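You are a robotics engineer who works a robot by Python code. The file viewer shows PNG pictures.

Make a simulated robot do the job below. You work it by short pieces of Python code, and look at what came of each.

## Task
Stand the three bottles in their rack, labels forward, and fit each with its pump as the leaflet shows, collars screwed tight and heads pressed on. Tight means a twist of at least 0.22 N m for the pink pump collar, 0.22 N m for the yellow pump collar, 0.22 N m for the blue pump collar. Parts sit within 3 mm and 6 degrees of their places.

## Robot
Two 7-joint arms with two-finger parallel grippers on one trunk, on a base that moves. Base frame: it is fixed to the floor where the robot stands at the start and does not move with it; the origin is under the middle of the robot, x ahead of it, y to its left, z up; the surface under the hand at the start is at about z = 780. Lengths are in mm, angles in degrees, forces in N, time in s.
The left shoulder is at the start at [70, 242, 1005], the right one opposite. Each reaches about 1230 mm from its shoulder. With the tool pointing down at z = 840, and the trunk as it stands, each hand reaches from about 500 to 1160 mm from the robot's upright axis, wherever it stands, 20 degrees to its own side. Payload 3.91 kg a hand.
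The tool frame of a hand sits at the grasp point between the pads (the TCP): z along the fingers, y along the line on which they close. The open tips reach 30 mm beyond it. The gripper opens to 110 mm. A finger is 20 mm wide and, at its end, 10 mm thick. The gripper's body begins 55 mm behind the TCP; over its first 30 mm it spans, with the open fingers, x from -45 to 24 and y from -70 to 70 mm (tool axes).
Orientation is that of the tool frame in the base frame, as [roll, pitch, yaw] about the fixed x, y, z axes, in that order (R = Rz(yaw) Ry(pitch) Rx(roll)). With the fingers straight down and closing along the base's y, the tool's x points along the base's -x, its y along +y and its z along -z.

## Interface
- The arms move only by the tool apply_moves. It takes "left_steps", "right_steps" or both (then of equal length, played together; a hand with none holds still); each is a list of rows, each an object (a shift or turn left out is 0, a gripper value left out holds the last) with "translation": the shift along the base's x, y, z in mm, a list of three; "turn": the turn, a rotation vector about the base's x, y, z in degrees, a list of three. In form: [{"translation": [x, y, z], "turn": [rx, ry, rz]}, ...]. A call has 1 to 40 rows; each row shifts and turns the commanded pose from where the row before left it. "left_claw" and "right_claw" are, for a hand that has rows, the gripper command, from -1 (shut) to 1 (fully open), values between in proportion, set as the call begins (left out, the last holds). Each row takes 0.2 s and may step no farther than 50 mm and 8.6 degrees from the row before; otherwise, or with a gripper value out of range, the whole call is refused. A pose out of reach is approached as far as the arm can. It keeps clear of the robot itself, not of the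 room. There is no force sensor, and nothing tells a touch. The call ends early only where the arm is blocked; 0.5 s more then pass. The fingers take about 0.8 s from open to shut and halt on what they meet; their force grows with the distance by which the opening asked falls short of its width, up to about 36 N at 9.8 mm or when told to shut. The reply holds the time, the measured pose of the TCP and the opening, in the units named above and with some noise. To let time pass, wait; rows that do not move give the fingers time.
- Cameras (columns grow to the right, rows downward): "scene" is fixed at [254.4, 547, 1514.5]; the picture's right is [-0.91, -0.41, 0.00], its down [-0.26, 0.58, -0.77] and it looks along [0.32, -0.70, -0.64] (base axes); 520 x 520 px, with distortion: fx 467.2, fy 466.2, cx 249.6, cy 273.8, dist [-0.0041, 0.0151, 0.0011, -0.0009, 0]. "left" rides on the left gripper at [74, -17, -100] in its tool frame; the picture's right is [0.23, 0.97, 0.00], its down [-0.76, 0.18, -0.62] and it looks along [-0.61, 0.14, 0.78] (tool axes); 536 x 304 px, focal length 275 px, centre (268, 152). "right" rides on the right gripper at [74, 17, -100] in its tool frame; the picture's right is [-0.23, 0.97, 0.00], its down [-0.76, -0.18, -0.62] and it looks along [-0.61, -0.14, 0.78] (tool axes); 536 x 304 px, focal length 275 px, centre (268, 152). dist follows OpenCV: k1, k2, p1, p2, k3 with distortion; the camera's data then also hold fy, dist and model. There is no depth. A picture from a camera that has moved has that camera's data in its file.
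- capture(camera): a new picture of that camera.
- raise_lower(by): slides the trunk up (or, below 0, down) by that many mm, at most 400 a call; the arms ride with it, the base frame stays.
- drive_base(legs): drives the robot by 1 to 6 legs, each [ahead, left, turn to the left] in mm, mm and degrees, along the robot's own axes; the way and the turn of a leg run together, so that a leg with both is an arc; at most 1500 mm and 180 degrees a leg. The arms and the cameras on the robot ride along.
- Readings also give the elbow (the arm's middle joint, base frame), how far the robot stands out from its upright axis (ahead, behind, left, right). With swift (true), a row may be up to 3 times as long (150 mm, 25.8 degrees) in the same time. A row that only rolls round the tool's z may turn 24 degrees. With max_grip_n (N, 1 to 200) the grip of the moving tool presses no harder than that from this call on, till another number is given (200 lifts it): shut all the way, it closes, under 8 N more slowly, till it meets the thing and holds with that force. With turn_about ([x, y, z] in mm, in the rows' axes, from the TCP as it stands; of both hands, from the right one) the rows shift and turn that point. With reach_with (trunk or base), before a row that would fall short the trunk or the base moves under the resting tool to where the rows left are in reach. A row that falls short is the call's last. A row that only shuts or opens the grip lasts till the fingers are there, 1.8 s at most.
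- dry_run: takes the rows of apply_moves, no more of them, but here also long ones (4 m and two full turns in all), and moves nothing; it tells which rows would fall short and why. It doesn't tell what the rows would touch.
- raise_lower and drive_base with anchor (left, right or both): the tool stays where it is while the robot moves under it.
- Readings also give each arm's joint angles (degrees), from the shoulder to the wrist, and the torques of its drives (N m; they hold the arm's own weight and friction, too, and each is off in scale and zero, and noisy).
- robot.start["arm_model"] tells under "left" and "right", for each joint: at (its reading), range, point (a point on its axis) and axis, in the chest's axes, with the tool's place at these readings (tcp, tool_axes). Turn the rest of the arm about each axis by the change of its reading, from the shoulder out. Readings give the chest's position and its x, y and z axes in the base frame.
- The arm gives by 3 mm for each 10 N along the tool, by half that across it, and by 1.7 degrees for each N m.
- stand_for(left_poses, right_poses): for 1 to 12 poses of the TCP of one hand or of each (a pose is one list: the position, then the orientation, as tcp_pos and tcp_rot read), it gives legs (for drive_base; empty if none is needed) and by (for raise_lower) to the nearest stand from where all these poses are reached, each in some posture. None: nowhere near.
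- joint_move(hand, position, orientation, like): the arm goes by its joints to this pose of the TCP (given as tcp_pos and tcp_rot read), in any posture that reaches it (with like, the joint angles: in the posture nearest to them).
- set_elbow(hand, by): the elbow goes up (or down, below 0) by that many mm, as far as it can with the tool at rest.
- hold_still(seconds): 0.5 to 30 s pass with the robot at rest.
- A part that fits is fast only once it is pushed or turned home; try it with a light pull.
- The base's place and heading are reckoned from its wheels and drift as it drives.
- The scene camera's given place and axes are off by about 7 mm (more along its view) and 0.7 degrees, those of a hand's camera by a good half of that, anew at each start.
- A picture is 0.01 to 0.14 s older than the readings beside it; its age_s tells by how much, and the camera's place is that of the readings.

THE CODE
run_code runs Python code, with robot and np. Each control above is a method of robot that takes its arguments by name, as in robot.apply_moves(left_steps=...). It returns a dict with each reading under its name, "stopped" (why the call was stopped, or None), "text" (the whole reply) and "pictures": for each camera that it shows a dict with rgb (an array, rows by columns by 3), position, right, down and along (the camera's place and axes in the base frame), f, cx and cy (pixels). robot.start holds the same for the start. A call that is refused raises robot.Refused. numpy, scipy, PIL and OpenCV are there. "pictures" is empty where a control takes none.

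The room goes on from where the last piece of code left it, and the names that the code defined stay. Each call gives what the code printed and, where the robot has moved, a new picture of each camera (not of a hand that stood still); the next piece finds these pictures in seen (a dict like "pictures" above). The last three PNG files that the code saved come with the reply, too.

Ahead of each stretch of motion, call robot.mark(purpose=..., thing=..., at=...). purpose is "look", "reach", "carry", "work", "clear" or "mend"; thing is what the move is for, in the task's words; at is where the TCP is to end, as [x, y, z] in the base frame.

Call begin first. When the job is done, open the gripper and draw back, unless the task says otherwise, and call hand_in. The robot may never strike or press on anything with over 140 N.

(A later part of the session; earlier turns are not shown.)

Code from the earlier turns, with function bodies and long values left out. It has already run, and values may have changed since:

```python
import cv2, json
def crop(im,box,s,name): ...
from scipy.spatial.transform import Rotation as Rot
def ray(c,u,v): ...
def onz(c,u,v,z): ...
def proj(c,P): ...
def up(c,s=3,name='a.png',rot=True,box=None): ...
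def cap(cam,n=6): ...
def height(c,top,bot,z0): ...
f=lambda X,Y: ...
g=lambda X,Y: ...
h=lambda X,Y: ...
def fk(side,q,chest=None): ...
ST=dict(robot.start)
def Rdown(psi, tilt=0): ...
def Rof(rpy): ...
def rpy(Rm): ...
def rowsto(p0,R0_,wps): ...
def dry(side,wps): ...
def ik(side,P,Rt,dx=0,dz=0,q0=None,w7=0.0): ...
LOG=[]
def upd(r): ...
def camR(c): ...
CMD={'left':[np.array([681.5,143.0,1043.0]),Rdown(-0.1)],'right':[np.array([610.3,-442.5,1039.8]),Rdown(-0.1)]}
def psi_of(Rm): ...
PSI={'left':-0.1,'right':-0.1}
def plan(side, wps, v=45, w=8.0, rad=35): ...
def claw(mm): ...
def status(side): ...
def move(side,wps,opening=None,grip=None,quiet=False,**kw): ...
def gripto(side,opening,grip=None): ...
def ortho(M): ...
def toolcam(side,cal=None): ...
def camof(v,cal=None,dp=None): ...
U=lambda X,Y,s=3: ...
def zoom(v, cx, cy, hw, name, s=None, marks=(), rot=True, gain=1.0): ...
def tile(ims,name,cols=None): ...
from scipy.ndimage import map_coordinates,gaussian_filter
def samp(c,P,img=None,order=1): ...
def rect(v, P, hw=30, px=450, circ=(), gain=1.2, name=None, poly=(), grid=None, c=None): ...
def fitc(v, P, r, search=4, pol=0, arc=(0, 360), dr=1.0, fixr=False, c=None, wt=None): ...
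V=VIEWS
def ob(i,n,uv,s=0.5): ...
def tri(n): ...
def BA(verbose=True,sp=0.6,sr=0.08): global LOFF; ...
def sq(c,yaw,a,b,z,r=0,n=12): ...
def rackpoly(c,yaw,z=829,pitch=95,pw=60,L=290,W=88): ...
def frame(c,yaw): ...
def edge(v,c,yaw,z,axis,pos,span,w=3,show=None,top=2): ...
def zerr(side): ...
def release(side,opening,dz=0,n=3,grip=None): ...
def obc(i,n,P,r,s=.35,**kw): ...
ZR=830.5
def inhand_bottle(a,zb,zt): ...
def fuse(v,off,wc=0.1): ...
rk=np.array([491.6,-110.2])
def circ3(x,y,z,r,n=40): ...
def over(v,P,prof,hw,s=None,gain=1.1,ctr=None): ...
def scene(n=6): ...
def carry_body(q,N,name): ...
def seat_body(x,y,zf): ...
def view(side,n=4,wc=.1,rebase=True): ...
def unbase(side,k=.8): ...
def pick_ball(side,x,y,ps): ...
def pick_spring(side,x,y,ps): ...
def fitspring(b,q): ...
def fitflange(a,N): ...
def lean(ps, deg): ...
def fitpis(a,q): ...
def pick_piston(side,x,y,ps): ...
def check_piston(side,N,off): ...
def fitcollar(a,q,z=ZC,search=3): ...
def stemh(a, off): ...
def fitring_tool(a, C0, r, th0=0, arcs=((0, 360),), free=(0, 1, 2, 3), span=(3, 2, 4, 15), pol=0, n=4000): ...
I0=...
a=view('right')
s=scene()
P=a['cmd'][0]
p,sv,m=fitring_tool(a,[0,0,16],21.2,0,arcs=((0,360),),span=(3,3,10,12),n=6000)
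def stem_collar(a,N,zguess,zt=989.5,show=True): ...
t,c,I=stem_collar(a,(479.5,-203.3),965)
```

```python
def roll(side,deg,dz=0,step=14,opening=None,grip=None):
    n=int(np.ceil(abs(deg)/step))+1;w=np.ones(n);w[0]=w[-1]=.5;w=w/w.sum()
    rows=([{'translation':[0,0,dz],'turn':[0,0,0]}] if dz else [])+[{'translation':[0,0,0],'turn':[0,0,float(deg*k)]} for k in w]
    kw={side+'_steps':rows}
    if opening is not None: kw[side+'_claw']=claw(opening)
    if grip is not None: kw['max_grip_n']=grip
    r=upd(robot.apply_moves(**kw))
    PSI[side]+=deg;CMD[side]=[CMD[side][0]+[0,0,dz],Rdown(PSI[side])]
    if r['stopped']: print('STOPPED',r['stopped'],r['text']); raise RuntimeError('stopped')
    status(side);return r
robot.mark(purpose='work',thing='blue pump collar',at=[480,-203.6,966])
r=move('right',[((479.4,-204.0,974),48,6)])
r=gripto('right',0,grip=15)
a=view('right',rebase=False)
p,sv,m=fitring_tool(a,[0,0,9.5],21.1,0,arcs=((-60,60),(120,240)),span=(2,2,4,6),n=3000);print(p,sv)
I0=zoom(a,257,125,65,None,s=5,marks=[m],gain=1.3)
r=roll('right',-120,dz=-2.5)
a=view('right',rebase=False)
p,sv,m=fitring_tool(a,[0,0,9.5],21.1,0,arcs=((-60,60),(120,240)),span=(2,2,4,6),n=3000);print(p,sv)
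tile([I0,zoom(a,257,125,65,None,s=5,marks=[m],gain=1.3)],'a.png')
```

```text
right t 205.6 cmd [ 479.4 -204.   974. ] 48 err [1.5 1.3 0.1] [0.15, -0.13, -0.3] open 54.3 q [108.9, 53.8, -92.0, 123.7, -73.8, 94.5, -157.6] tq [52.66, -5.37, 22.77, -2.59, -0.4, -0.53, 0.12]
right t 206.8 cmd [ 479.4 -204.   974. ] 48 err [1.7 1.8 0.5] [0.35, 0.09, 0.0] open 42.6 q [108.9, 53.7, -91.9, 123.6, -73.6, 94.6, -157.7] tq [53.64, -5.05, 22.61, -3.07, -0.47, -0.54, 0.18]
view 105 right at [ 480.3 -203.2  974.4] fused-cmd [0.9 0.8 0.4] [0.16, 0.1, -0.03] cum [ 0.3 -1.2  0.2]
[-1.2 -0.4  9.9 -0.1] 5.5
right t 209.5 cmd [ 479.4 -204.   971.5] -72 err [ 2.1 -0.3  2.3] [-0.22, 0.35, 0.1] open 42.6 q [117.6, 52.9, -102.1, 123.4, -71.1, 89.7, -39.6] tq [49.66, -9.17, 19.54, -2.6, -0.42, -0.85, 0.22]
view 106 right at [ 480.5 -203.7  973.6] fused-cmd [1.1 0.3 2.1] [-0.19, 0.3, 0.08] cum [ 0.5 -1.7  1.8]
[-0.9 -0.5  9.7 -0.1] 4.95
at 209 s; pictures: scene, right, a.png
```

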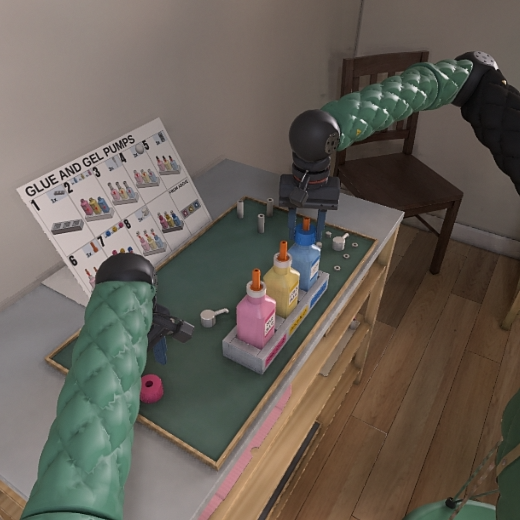

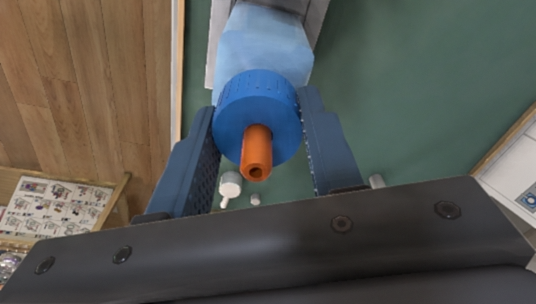

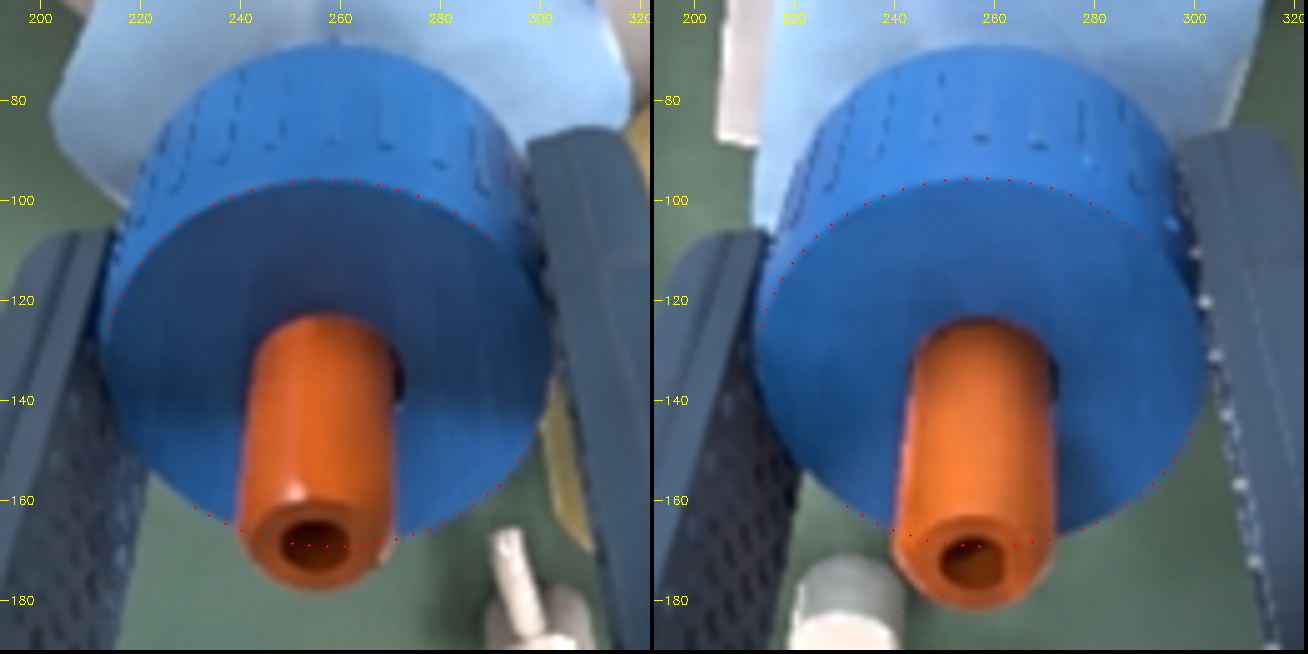

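```python
def collar_state(side,z0=9.5):
    a=view(side,rebase=False)
    p,sv,m=fitring_tool(a,[0,0,z0],21.1,0,arcs=((-60,60),(120,240)),span=(2,2,4,6),n=2500)
    # stem tip, taken to lie on the collar's axis
    c=toolcam(side);c['rgb']=a['rgb'];best=(0,)
    cc=camof(a);Rm=a['cmd'][1];P=a['cmd'][0]
    C=P+Rm@p[:3]
    for zt in np.arange(C[2]+18,C[2]+38,3.):
        t=fitc(a,(C[0],C[1],zt),2.75,pol=1,search=1.6,fixr=True)
        if t[2]>best[0]: best=(t[2],t[0])
    uv=proj(cc,best[1])[0];o,d=ray(cc,*uv);k=((C-o)[:2]@d[:2])/(d[:2]@d[:2]);zt=(o+k*d)[2]
    print('collar in tool',p,'top z',round(C[2],1),'xy',C[:2],'stem above collar',round(zt-C[2],1),'tip z',round(zt,1))
    return zoom(a,257 if side=='right' else 267,130,65,None,s=5,marks=[m,uv],gain=1.3 if side=='right' else 1.8)
r=roll('right',-100,dz=-1.2);I0=collar_state('right')
r=roll('right',-100,dz=-1.2);I1=collar_state('right')
tile([I0,I1],'a.png')
```

```text
right t 211.8 cmd [ 479.4 -204.   970.3] -172 err [1.6 1.9 3.5] [-0.03, 0.2, 0.1] open 42.2 q [124.9, 51.7, -111.0, 123.5, -68.8, 84.6, 58.7] tq [47.22, -11.83, 18.4, -2.99, -0.66, -0.71, -0.02]
view 107 right at [ 481.2 -203.2  973.4] fused-cmd [1.8 0.8 3.1] [-0.02, 0.15, 0.07] cum [ 1.2 -1.2  2.9]
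collar in tool [-1.3 -0.5 10.3 -0.5] top z 963.1 xy [ 479.8 -202.9] stem above collar 25.7 tip z 988.7
right t 214.1 cmd [ 479.4 -204.   969.1] -272 err [1.1 2.  2. ] [-0.1, 0.1, 0.2] open 42.2 q [133.7, 48.8, -121.9, 123.6, -65.6, 78.3, 156.0] tq [46.76, -12.59, 17.23, -4.12, -0.34, -0.26, 0.05]
view 108 right at [ 479.8 -203.1  971.6] fused-cmd [0.4 0.9 2.5] [-0.11, 0.12, 0.17] cum [-0.2 -1.1  2.3]
collar in tool [-0.4 -0.2  9.1  1.5] top z 962.5 xy [ 480.  -202.7] stem above collar 25.3 tip z 987.8
at 214 s; pictures: scene, right, a.png
```

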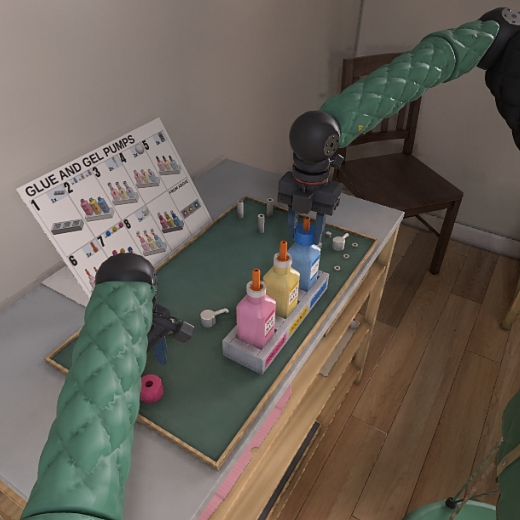

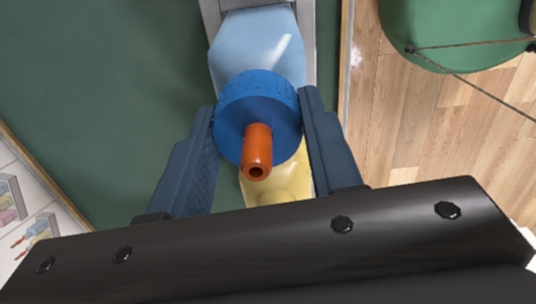

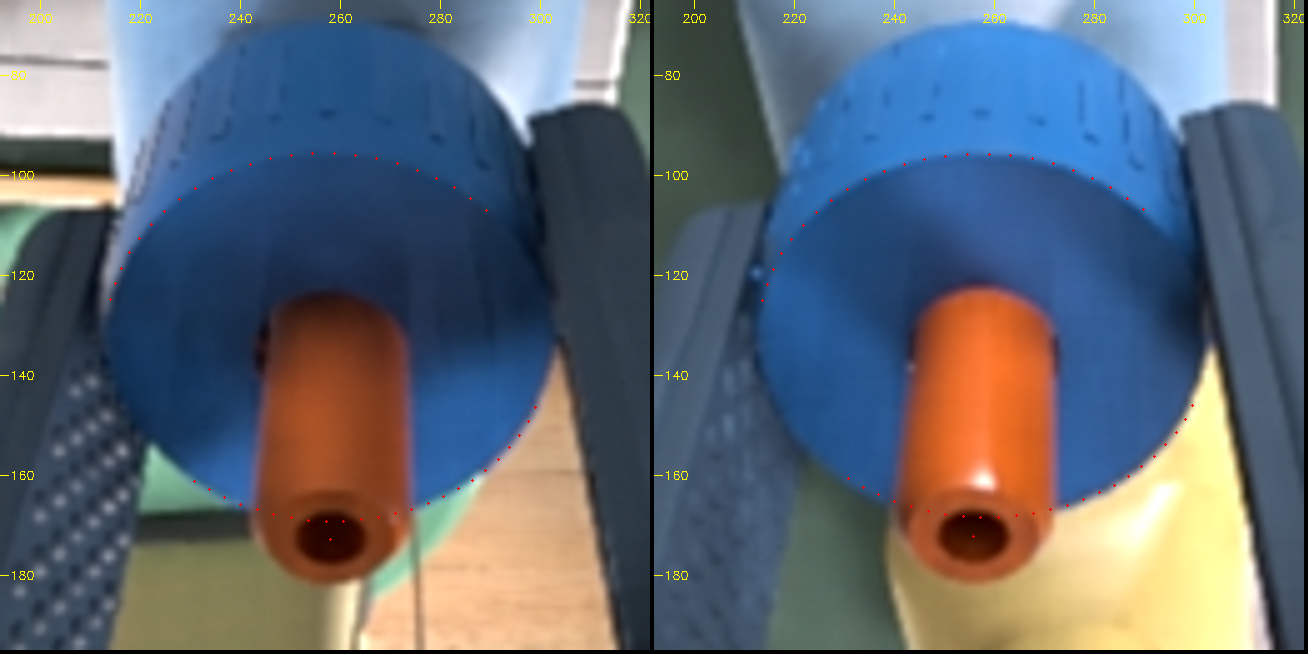

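```python
r=release('right',54,2,n=2)
r=roll('right',320,step=21)
a=view('right',rebase=False)
p,sv,m=fitring_tool(a,[0,0,9.5],21.1,0,arcs=((0,360),),span=(3,3,4,6),n=3000);print(p,sv)
I0=zoom(a,257,125,65,None,s=5,marks=[m],gain=1.3)
s=scene()
tile([I0,zoom(V[104],307,230,20,None,s=16,gain=1.5),zoom(s,307,230,20,None,s=16,gain=1.5)],'a.png')
```

```text
right t 214.7 cmd [ 479.4 -204.   971.1] -272 err [ 1.   2.  -0.5] [-0.09, 0.2, 0.2] open 54.7 q [133.7, 48.8, -121.8, 123.7, -65.5, 78.4, 156.1] tq [50.29, -12.51, 21.24, -4.63, -0.44, -0.64, 0.18]
right t 218.6 cmd [ 479.4 -204.   971.1] 48 err [1.8 2.6 0.8] [0.05, 0.36, 0.2] open 54.7 q [109.4, 53.6, -92.7, 123.6, -73.5, 94.3, -158.0] tq [52.2, -6.69, 21.58, -3.12, -0.47, -0.39, 0.18]
view 109 right at [ 480.2 -202.6  971.7] fused-cmd [0.8 1.4 0.6] [-0.0, 0.3, 0.09] cum [ 0.2 -0.6  0.4]
[-1.2 -0.2  8.7  0. ] 5.5
at 219 s; pictures: scene, right, a.png
```

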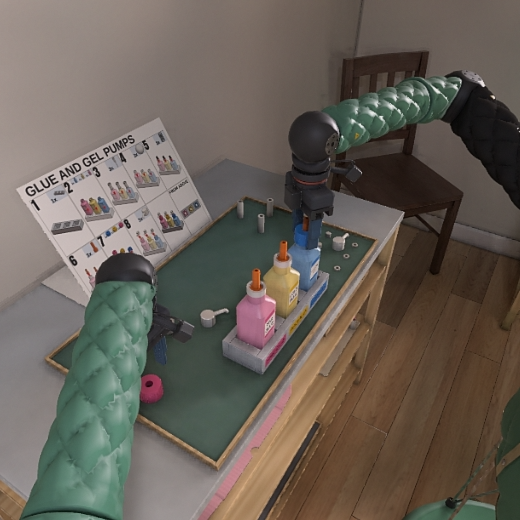

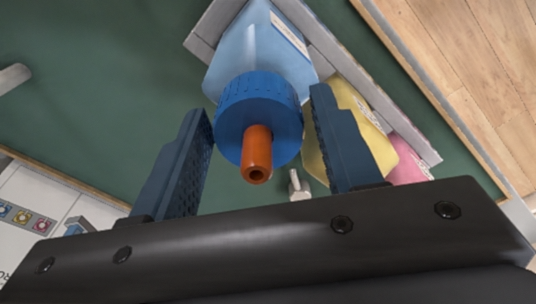

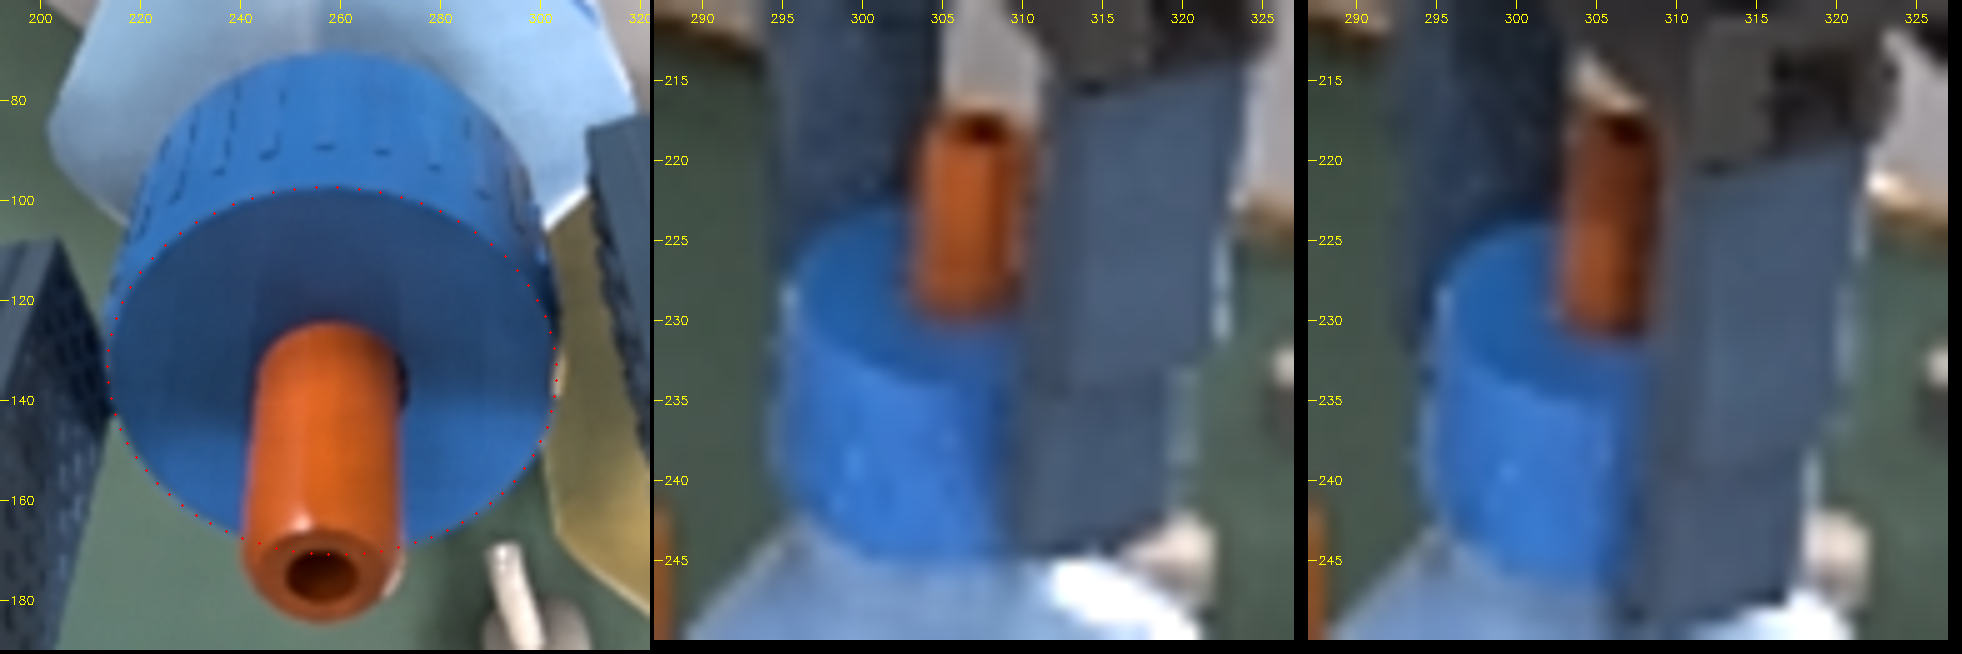

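```python
def yawerr(side):
    return Rot.from_matrix(Rof(ST[side+'_tcp_rot'])@CMD[side][1].T).as_rotvec(degrees=True)[2]
r=gripto('right',0,grip=15)
Is=[]
for k in range(3):
    r=roll('right',-107,dz=-1.2 if k==0 else -.8);Is.append(collar_state('right'))
    if yawerr('right')>.45 or ST['right_joint torques'][6]>.42: break
tile(Is,'a.png')
```

```text
right t 219.5 cmd [ 479.4 -204.   971.1] 48 err [1.1 0.3 0.5] [0.2, 0.22, 0.1] open 43.1 q [109.3, 53.8, -92.6, 123.6, -73.6, 94.2, -158.1] tq [52.8, -4.64, 22.56, -3.38, -0.3, -0.36, 0.27]
right t 222.0 cmd [ 479.4 -204.   969.9] -59 err [2.  0.7 0.6] [-0.41, 0.1, -0.0] open 43.1 q [116.3, 53.0, -101.1, 123.6, -71.9, 90.1, -52.1] tq [51.4, -8.84, 21.48, -4.79, -0.31, -0.76, 0.12]
view 111 right at [ 480.9 -203.4  970.5] fused-cmd [1.5 0.6 0.6] [-0.32, 0.12, 0.01] cum [ 0.9 -1.4  0.4]
collar in tool [-1.2 -0.3  8.8  0.2] top z 961.7 xy [ 481.2 -204.7] stem above collar 28.0 tip z 989.7
right t 224.3 cmd [ 479.4 -204.   969.1] -166 err [1.2 1.5 0.2] [-0.32, 0.02, -0.1] open 43.1 q [124.1, 51.8, -110.2, 123.8, -69.5, 85.1, 53.4] tq [51.42, -10.8, 21.9, -3.96, -0.32, -0.6, 0.16]
view 112 right at [ 480.4 -204.2  969.6] fused-cmd [ 1.  -0.2  0.5] [-0.27, 0.04, -0.06] cum [ 0.4 -2.2  0.3]
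collar in tool [-1.8 -0.7  9.9 -2.1] top z 959.7 xy [ 478.5 -204. ] stem above collar 28.4 tip z 988.1
right t 226.6 cmd [ 479.4 -204.   968.3] -273 err [ 1.3  0.5 -0.1] [-0.27, 0.52, -0.2] open 43.1 q [133.4, 48.7, -121.8, 123.5, -65.5, 78.4, 157.4] tq [49.95, -12.42, 22.56, -6.18, -0.74, -0.9, 0.18]
view 113 right at [ 480.4 -204.   968.7] fused-cmd [1.  0.  0.4] [-0.23, 0.39, -0.15] cum [ 0.4 -1.9  0.1]
collar in tool [-1.1 -0.5  8.7 -0. ] top z 959.9 xy [ 481.  -202.9] stem above collar 28.7 tip z 988.6
at 227 s; pictures: scene, right, a.png
```

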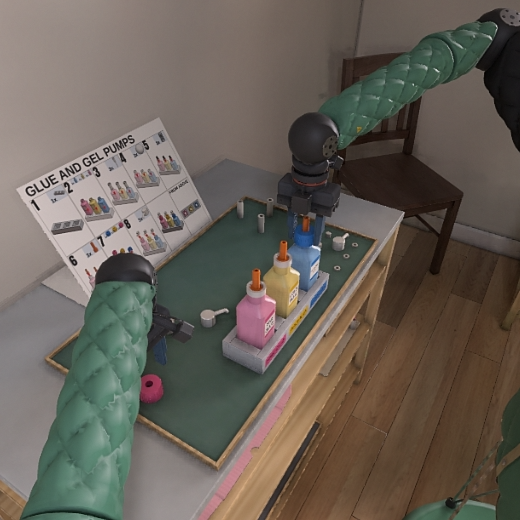

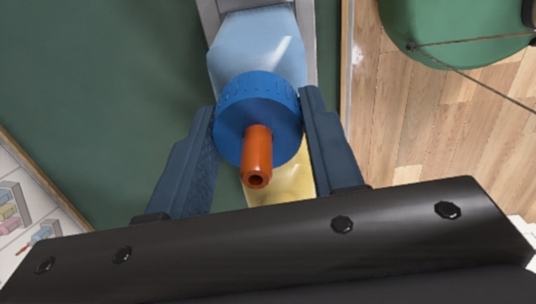

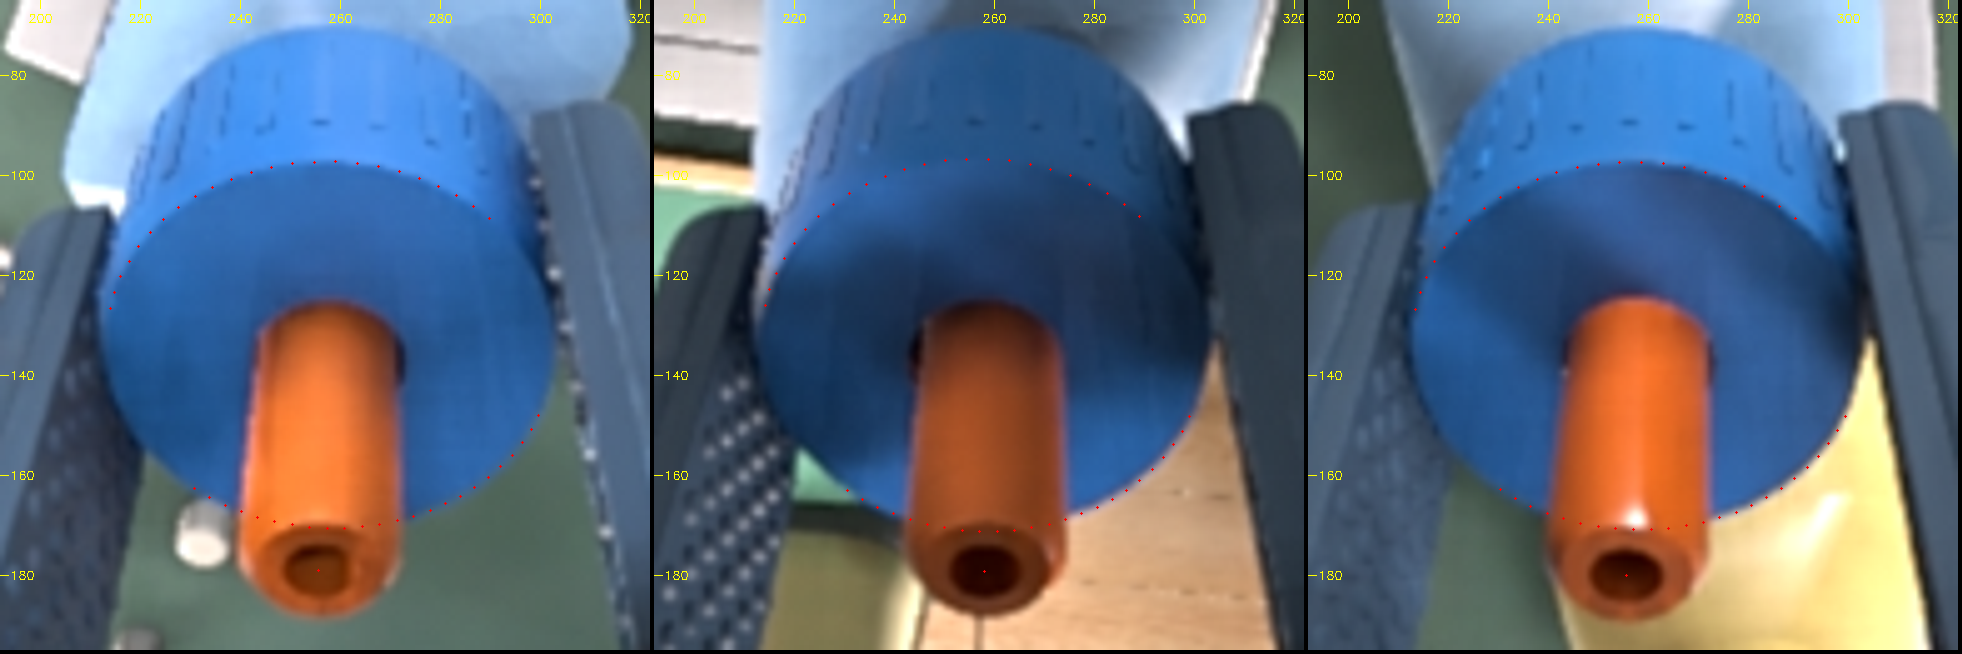

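```python
r=release('right',54,0,n=2)
r=roll('right',321,step=21)
r=gripto('right',0,grip=15)
Is=[]
for k in range(3):
    r=roll('right',-107,dz=-.9);Is.append(collar_state('right'))
    if yawerr('right')>.4 or ST['right_joint torques'][6]>.4: break
tile(Is,'a.png')
```

```text
right t 227.3 cmd [ 479.4 -204.   968.3] -273 err [3.3 3.1 1.4] [0.01, 0.1, -0.2] open 54.1 q [133.4, 48.8, -121.8, 123.6, -65.7, 78.1, 157.5] tq [49.64, -12.85, 21.28, -4.77, -0.56, -0.62, 0.22]
right t 231.3 cmd [ 479.4 -204.   968.3] 48 err [2.1 1.3 1.7] [0.14, 0.01, -0.2] open 54.1 q [108.3, 53.8, -92.1, 123.8, -74.4, 94.2, -157.5] tq [51.59, -5.43, 23.01, -0.94, -0.4, -0.44, 0.12]
right t 232.4 cmd [ 479.4 -204.   968.3] 48 err [2.1 1.8 1.5] [0.21, 0.08, -0.1] open 43.5 q [108.2, 53.8, -92.0, 123.8, -74.3, 94.2, -157.7] tq [52.39, -4.24, 21.09, -1.61, -0.38, -0.47, 0.25]
right t 234.9 cmd [ 479.4 -204.   967.4] -59 err [0.3 1.  2. ] [-0.27, 0.07, -0.3] open 43.5 q [116.2, 53.1, -100.9, 123.8, -72.0, 90.1, -51.8] tq [49.59, -8.75, 21.25, -3.09, -0.15, -1.23, 0.2]
view 114 right at [ 480.  -202.9  968.9] fused-cmd [0.6 1.1 1.5] [-0.24, 0.07, -0.19] cum [ 0.  -0.9  1.2]
collar in tool [-1.1 -1.  10.1 -4.1] top z 958.8 xy [ 479.8 -204.4] stem above collar 30.1 tip z 988.9
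right t 237.4 cmd [ 479.4 -204.   966.5] -166 err [1.6 0.7 1.9] [0.17, 0.15, -0.2] open 43.5 q [123.6, 52.0, -110.2, 123.9, -69.6, 84.7, 53.4] tq [49.24, -11.45, 21.73, -3.58, -0.36, -0.74, 0.29]
view 115 right at [ 480.7 -203.8  967.7] fused-cmd [1.3 0.2 1.2] [0.09, 0.14, -0.16] cum [ 0.7 -1.8  0.9]
collar in tool [ 1.7 -0.8  6.4  0.6] top z 961.3 xy [ 482.2 -202.6] stem above collar 29.1 tip z 990.4
right t 239.8 cmd [ 479.4 -204.   965.6] -273 err [0.1 2.9 0.6] [-0.31, -0.08, -0.5] open 43.5 q [133.1, 48.9, -121.6, 123.9, -66.2, 78.3, 158.2] tq [48.26, -13.1, 21.16, -4.41, -0.56, -0.75, 0.22]
view 116 right at [ 479.2 -202.3  966.1] fused-cmd [-0.2  1.7  0.5] [-0.26, -0.03, -0.39] cum [-0.8 -0.3  0.3]
collar in tool [ 0.1 -0.4  8.9  0.5] top z 957.1 xy [ 479.6 -202.5] stem above collar 31.1 tip z 988.2
at 240 s; pictures: scene, a.png
```

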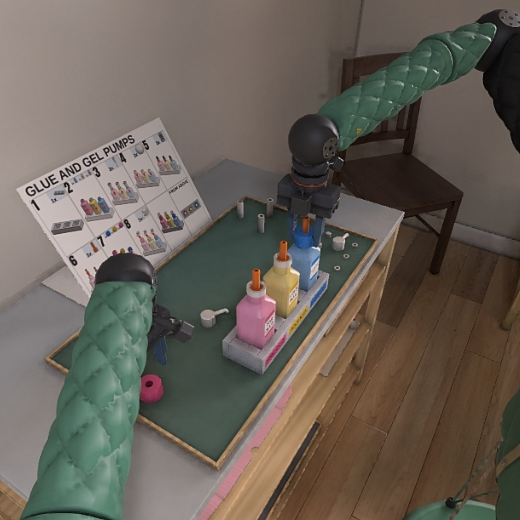

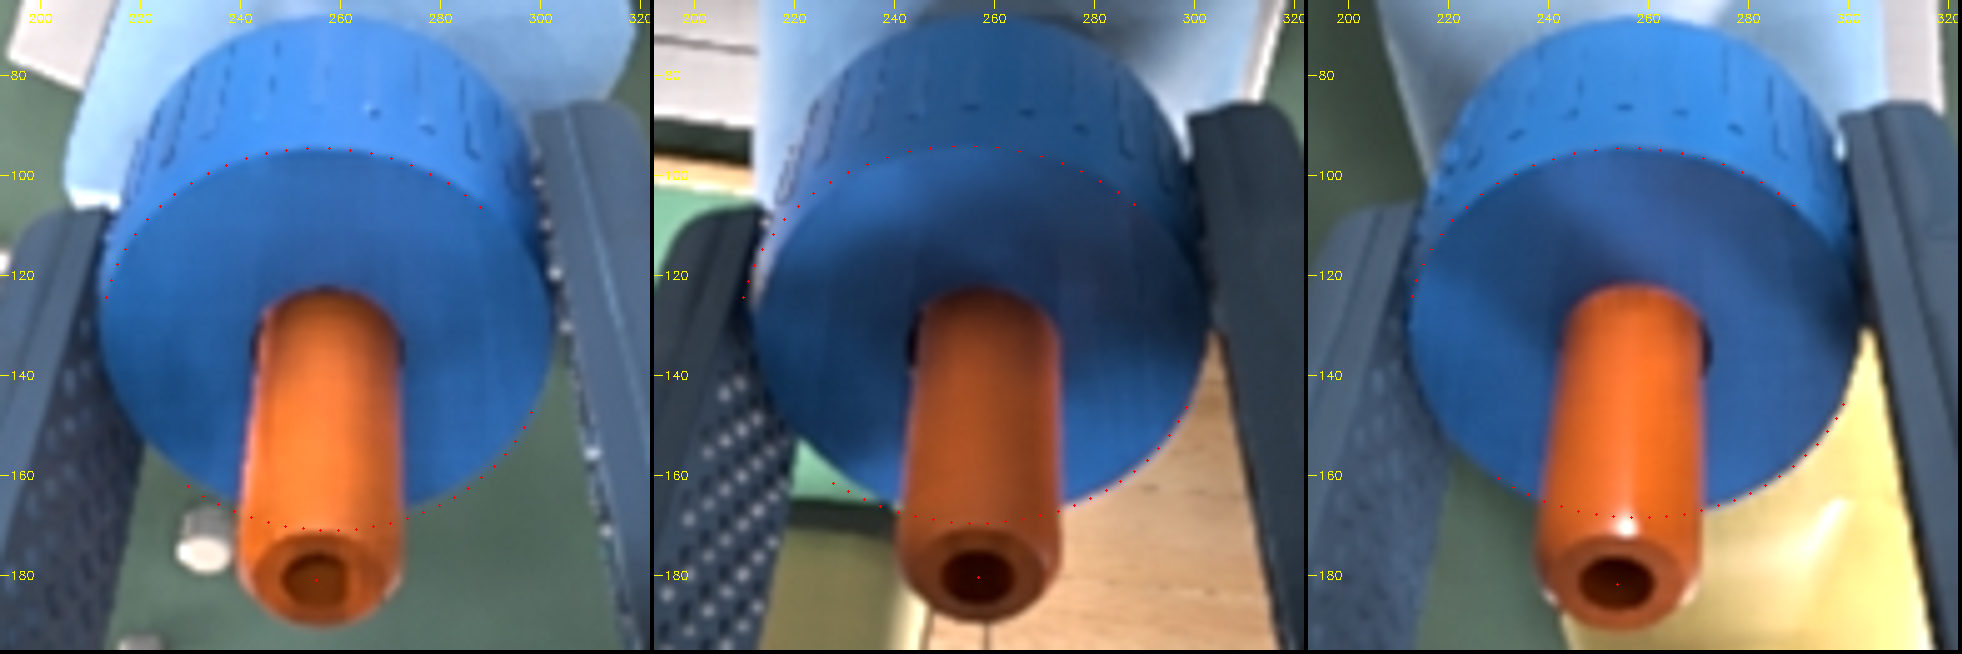

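```python
r=release('right',54,0,n=2)
r=roll('right',321,step=21)
r=gripto('right',0,grip=15)
a=view('right',rebase=False);I00=zoom(a,257,130,65,None,s=5,gain=1.3)
Is=[]
for k in range(3):
    r=roll('right',-100,dz=-.7);Is.append(collar_state('right'))
    if yawerr('right')>.25 or ST['right_joint torques'][6]>.38: break
tile([I00]+Is,'a.png',2)
```

```text
right t 240.6 cmd [ 479.4 -204.   965.6] -273 err [ 1.   2.9 -0.3] [-0.2, 0.01, -0.5] open 54.4 q [133.0, 48.8, -121.5, 123.8, -66.2, 78.3, 158.2] tq [50.11, -12.24, 20.54, -4.33, -0.32, -0.51, 0.37]
right t 244.5 cmd [ 479.4 -204.   965.6] 48 err [ 0.8  0.8 -0.1] [-0.15, 0.13, -0.1] open 54.4 q [108.6, 53.8, -92.4, 123.9, -74.2, 94.2, -157.6] tq [51.89, -6.12, 22.55, -2.1, -0.45, -0.6, 0.23]
right t 245.4 cmd [ 479.4 -204.   965.6] 48 err [ 0.8  0.9 -0.3] [0.13, 0.29, -0.1] open 42.6 q [108.6, 53.8, -92.4, 123.8, -74.1, 94.2, -157.7] tq [52.7, -6.83, 22.78, -2.73, -0.2, -0.28, 0.37]
view 117 right at [ 479.5 -203.2  965.5] fused-cmd [ 0.1  0.8 -0.1] [0.03, 0.27, -0.05] cum [-0.5 -1.2 -0.3]
right t 247.9 cmd [ 479.4 -204.   964.9] -52 err [ 1.4  1.9 -0.2] [-0.62, 0.15, -0.4] open 42.6 q [115.3, 53.0, -100.6, 123.8, -72.6, 90.3, -58.4] tq [51.58, -7.93, 20.96, -2.86, -0.63, -1.32, 0.21]
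view 118 right at [ 481.  -202.7  964.7] fused-cmd [ 1.6  1.3 -0.2] [-0.45, 0.16, -0.26] cum [ 1.  -0.7 -0.4]
collar in tool [-1.  -0.5  8.2  0. ] top z 956.5 xy [ 481.2 -203.9] stem above collar 32.6 tip z 989.1
right t 250.3 cmd [ 479.4 -204.   964.2] -152 err [1.3 1.9 0.3] [0.04, 0.14, 0.4] open 43.2 q [121.9, 52.3, -108.5, 124.0, -70.5, 85.5, 39.2] tq [51.37, -10.52, 20.92, -2.92, -0.21, -0.2, 0.39]
view 119 right at [ 480.4 -203.5  964.5] fused-cmd [1.  0.5 0.3] [-0.02, 0.07, 0.32] cum [ 0.4 -1.5  0. ]
collar in tool [-3.5 -0.5  8.9  0.4] top z 955.6 xy [ 477.1 -204.8] stem above collar 33.2 tip z 988.8
at 250 s; pictures: scene, right, a.png
```

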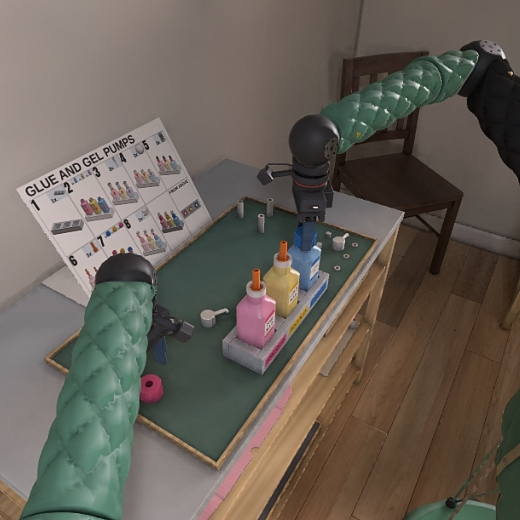

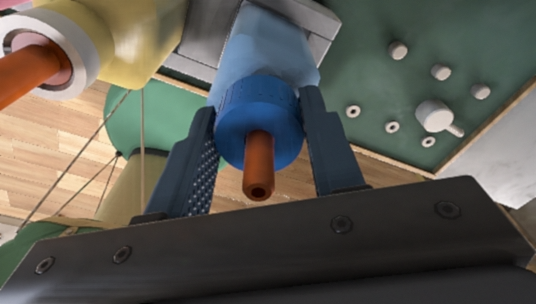

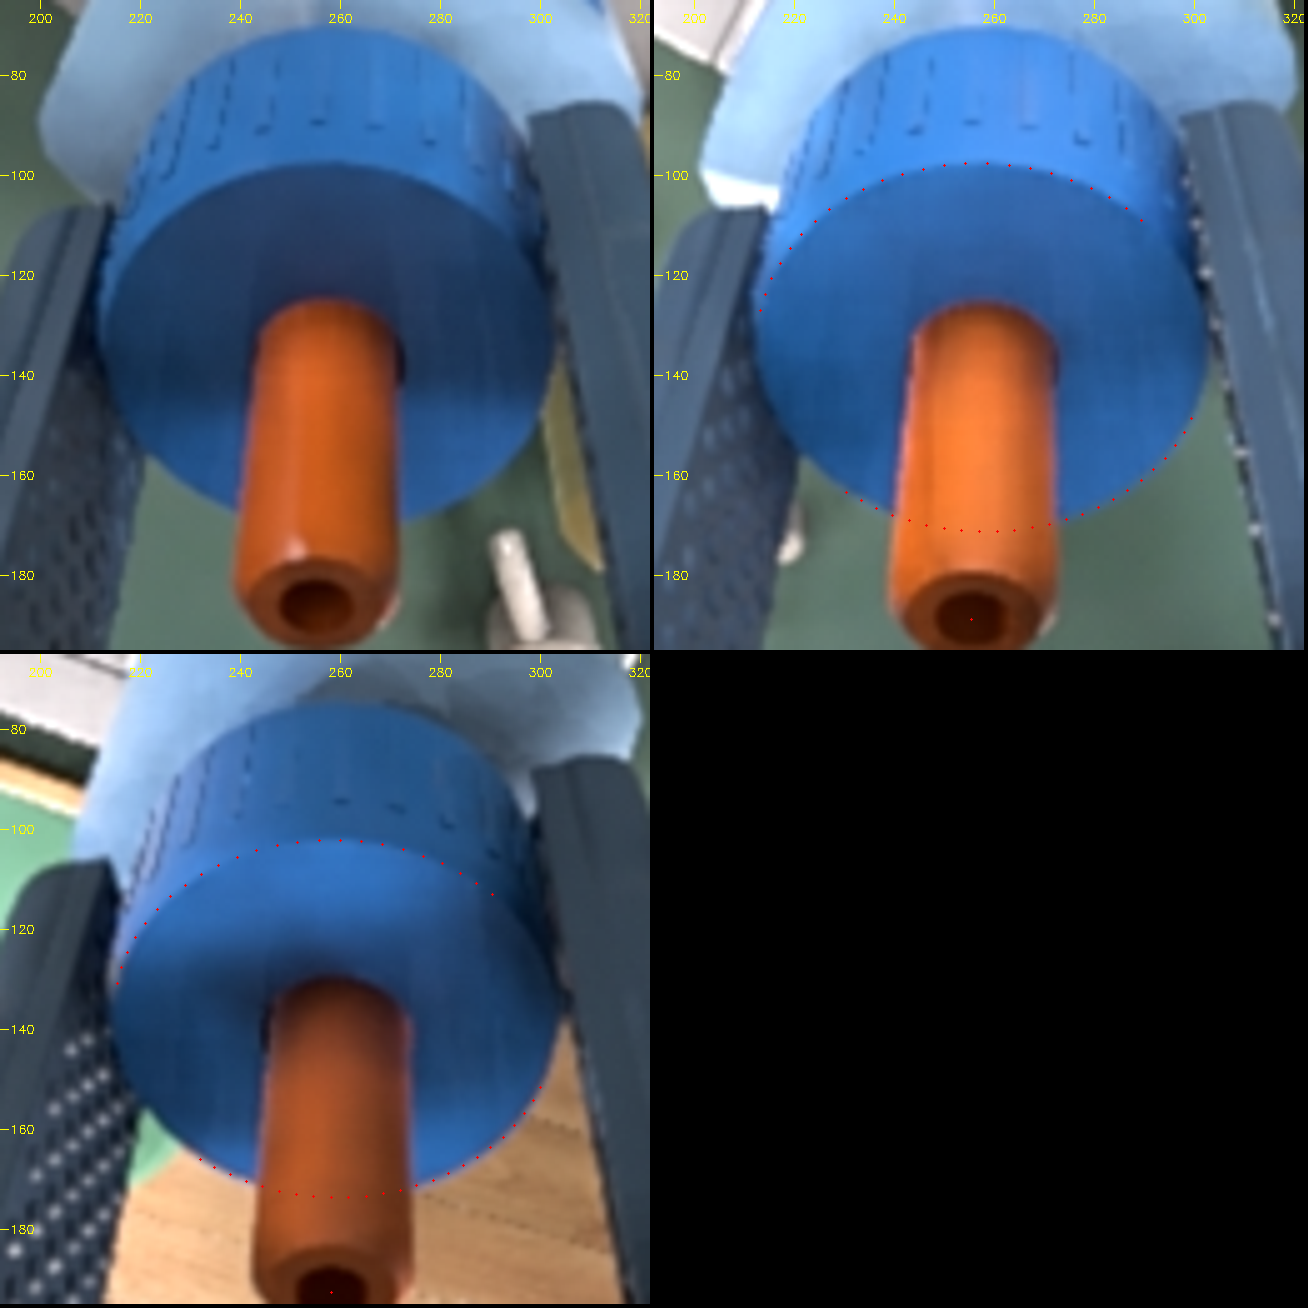

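```python
base=[l['right_joint torques'][6] for l in LOG if l['t']<247 and l['t']>200];print('baseline',np.mean(base).round(3),np.std(base).round(3),len(base))
base0=[l['right_joint torques'][6] for l in LOG if l['t']<200];print('free',np.mean(base0).round(3),np.std(base0).round(3),len(base0))
def holdread(side,n=5):
    T=[];Y=[]
    for i in range(n):
        upd(robot.apply_moves(**{side+'_steps':[{'translation':[0,0,0],'turn':[0,0,0]}]}));T.append(ST[side+'_joint torques'][6]);Y.append(yawerr(side))
    print('t',ST['t'],'tq',T,np.mean(T).round(3),'yaw',np.round(Y,2).tolist(),np.mean(Y).round(2));return np.mean(T),np.mean(Y)
holdread('right',5)
```

```text
baseline 0.186 0.091 24
free 0.179 0.092 114
t 251.8 tq [0.5, 0.52, 0.64, 0.38, 0.41] 0.49 yaw [0.2, 0.1, 0.1, 0.0, 0.0] 0.08
at 252 s; pictures: scene
```

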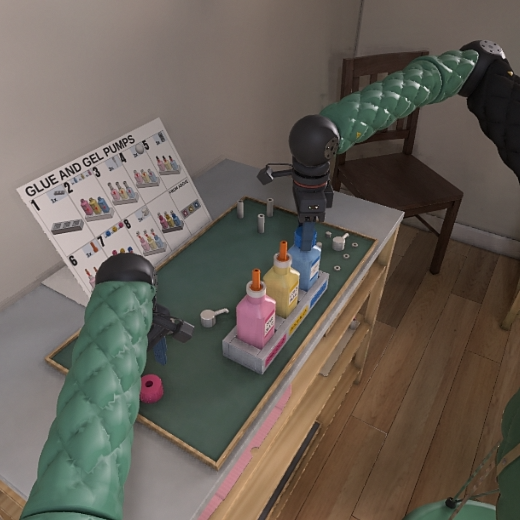

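```python
a1=view('right',rebase=False)
r=roll('right',-14,step=5,opening=0,grip=22)
holdread('right',3)
a2=view('right',rebase=False);s=scene()
tile([zoom(a1,257,130,65,None,s=5,gain=1.3),zoom(a2,257,130,65,None,s=5,gain=1.3),zoom(V[31],262,345,40,None,s=8),zoom(s,262,345,40,None,s=8)],'a.png',2)
```

```text
view 120 right at [ 480.6 -203.7  964.2] fused-cmd [1.2 0.3 0. ] [-0.03, 0.03, 0.03] cum [ 0.6 -1.7 -0.2]
right t 252.9 cmd [ 479.4 -204.   964.2] -166 err [1.3 1.9 0.1] [-0.1, -0.02, -0.0] open 42.4 q [123.3, 51.9, -110.1, 123.9, -70.1, 84.7, 53.2] tq [52.03, -11.3, 22.65, -3.7, -0.12, -0.29, 0.28]
t 254.1 tq [0.3, 0.4, 0.56] 0.42 yaw [0.0, 0.0, 0.0] 0.0
view 121 right at [ 480.9 -203.1  964.5] fused-cmd [1.5 0.9 0.3] [-0.1, 0.13, -0.03] cum [ 0.9 -1.1  0.1]
at 254 s; pictures: scene, right, a.png
```

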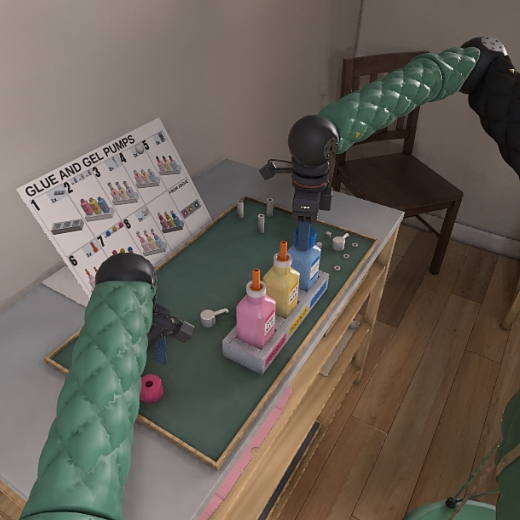

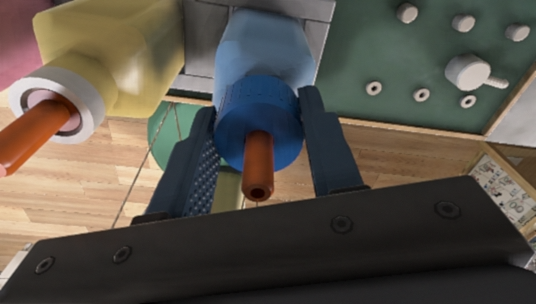

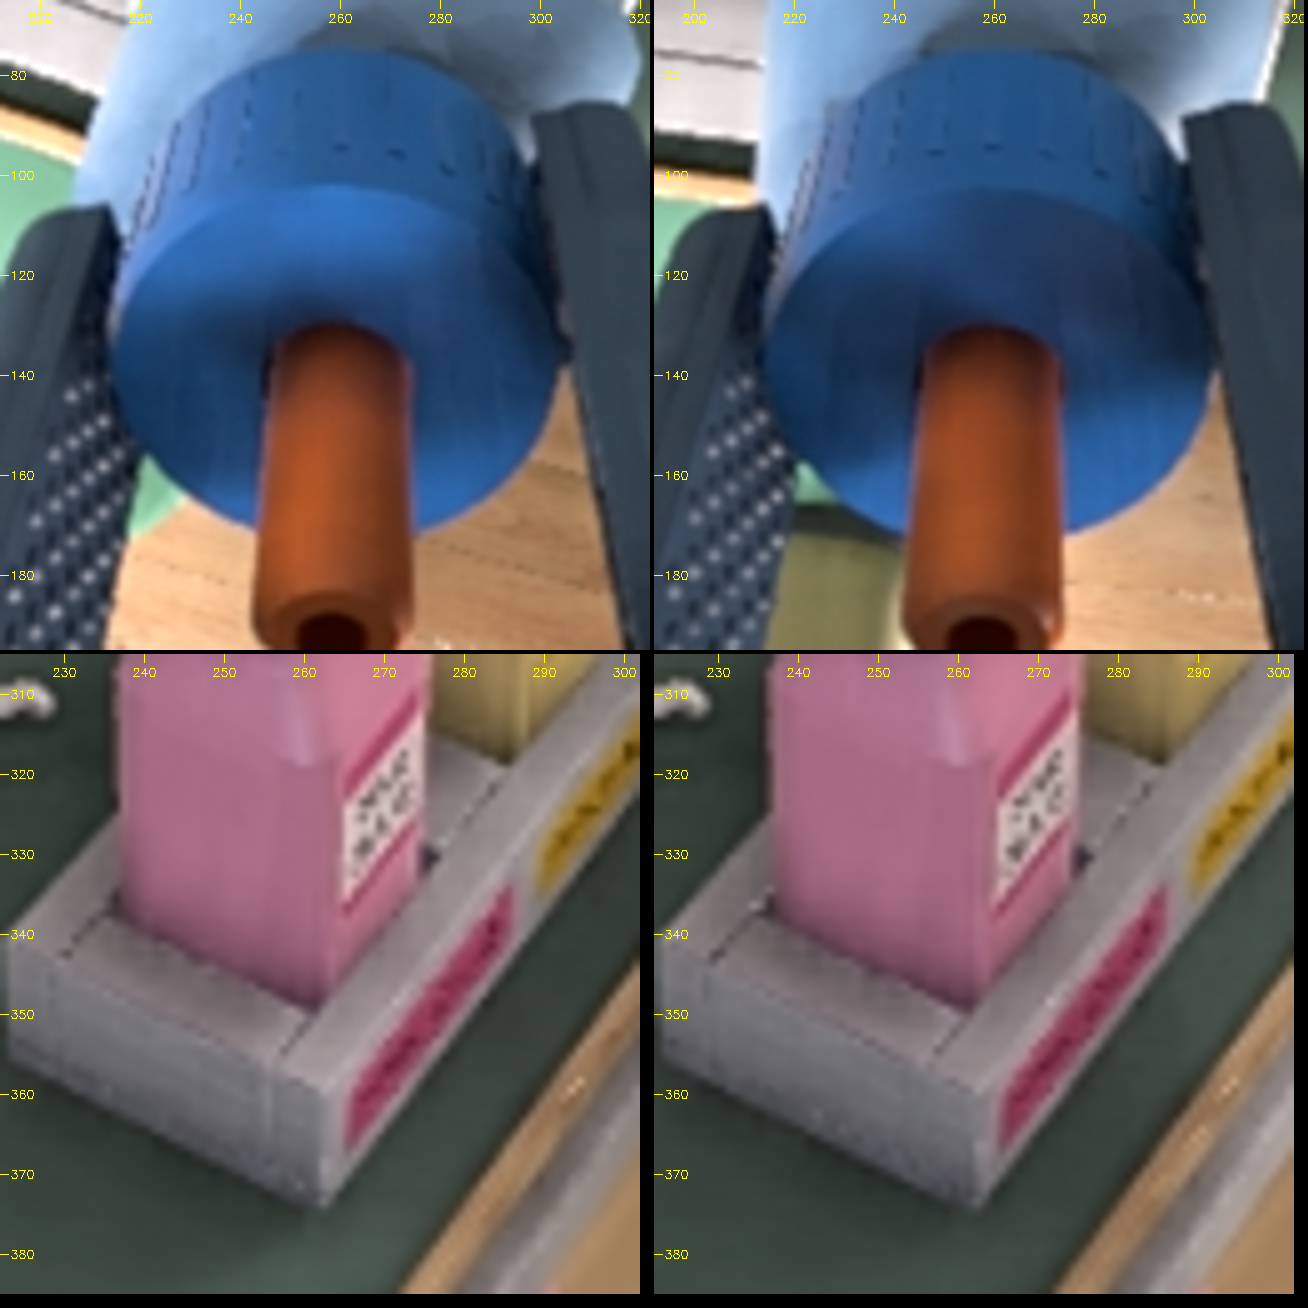

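```python
ims=[]
for v in(V[115],V[120],V[121]):
    ims.append(rect(v,(478,-204,ZR),75,600,poly=rackpoly(rk,-7,ZR)+[sq((479.8,-203.8),-7,58,58,907,6)],gain=1.1))
tile(ims,'a.png')
def shift(A,B,box):
    x0,y0,x1,y1=box;a=cv2.cvtColor(A['rgb'].astype(np.float32),cv2.COLOR_RGB2GRAY);b=cv2.cvtColor(B['rgb'].astype(np.float32),cv2.COLOR_RGB2GRAY)
    W=np.array([[1,0,x0],[0,1,y0]],np.float32)
    cc,W=cv2.findTransformECC(a[y0:y1,x0:x1],b,W,cv2.MOTION_TRANSLATION,(3,100,1e-6),None,1);return (W[:,2]-[x0,y0]).round(2).tolist(),round(cc,3)
for i in(31,95,110,122):
    if V[i]['side']=='scene': print(i,shift(V[31],V[i],(220,338,270,378)),shift(V[31],V[i],(312,278,332,305)),shift(V[31],V[i],(195,305,232,332)))
```

```text
31 ([0.0, 0.0], 1.0) ([0.0, 0.0], 1.0) ([0.0, 0.0], 1.0)
95 ([-0.07, -0.02], 0.984) ([0.05, -0.04], 0.991) ([-0.03, 0.05], 0.997)
110 ([-0.07, -0.08], 0.988) ([-0.04, 0.0], 0.983) ([0.01, 0.03], 0.997)
122 ([-0.11, 0.06], 0.986) ([-0.02, -0.09], 0.992) ([-0.01, -0.01], 0.996)
at 254 s; pictures: a.png
```

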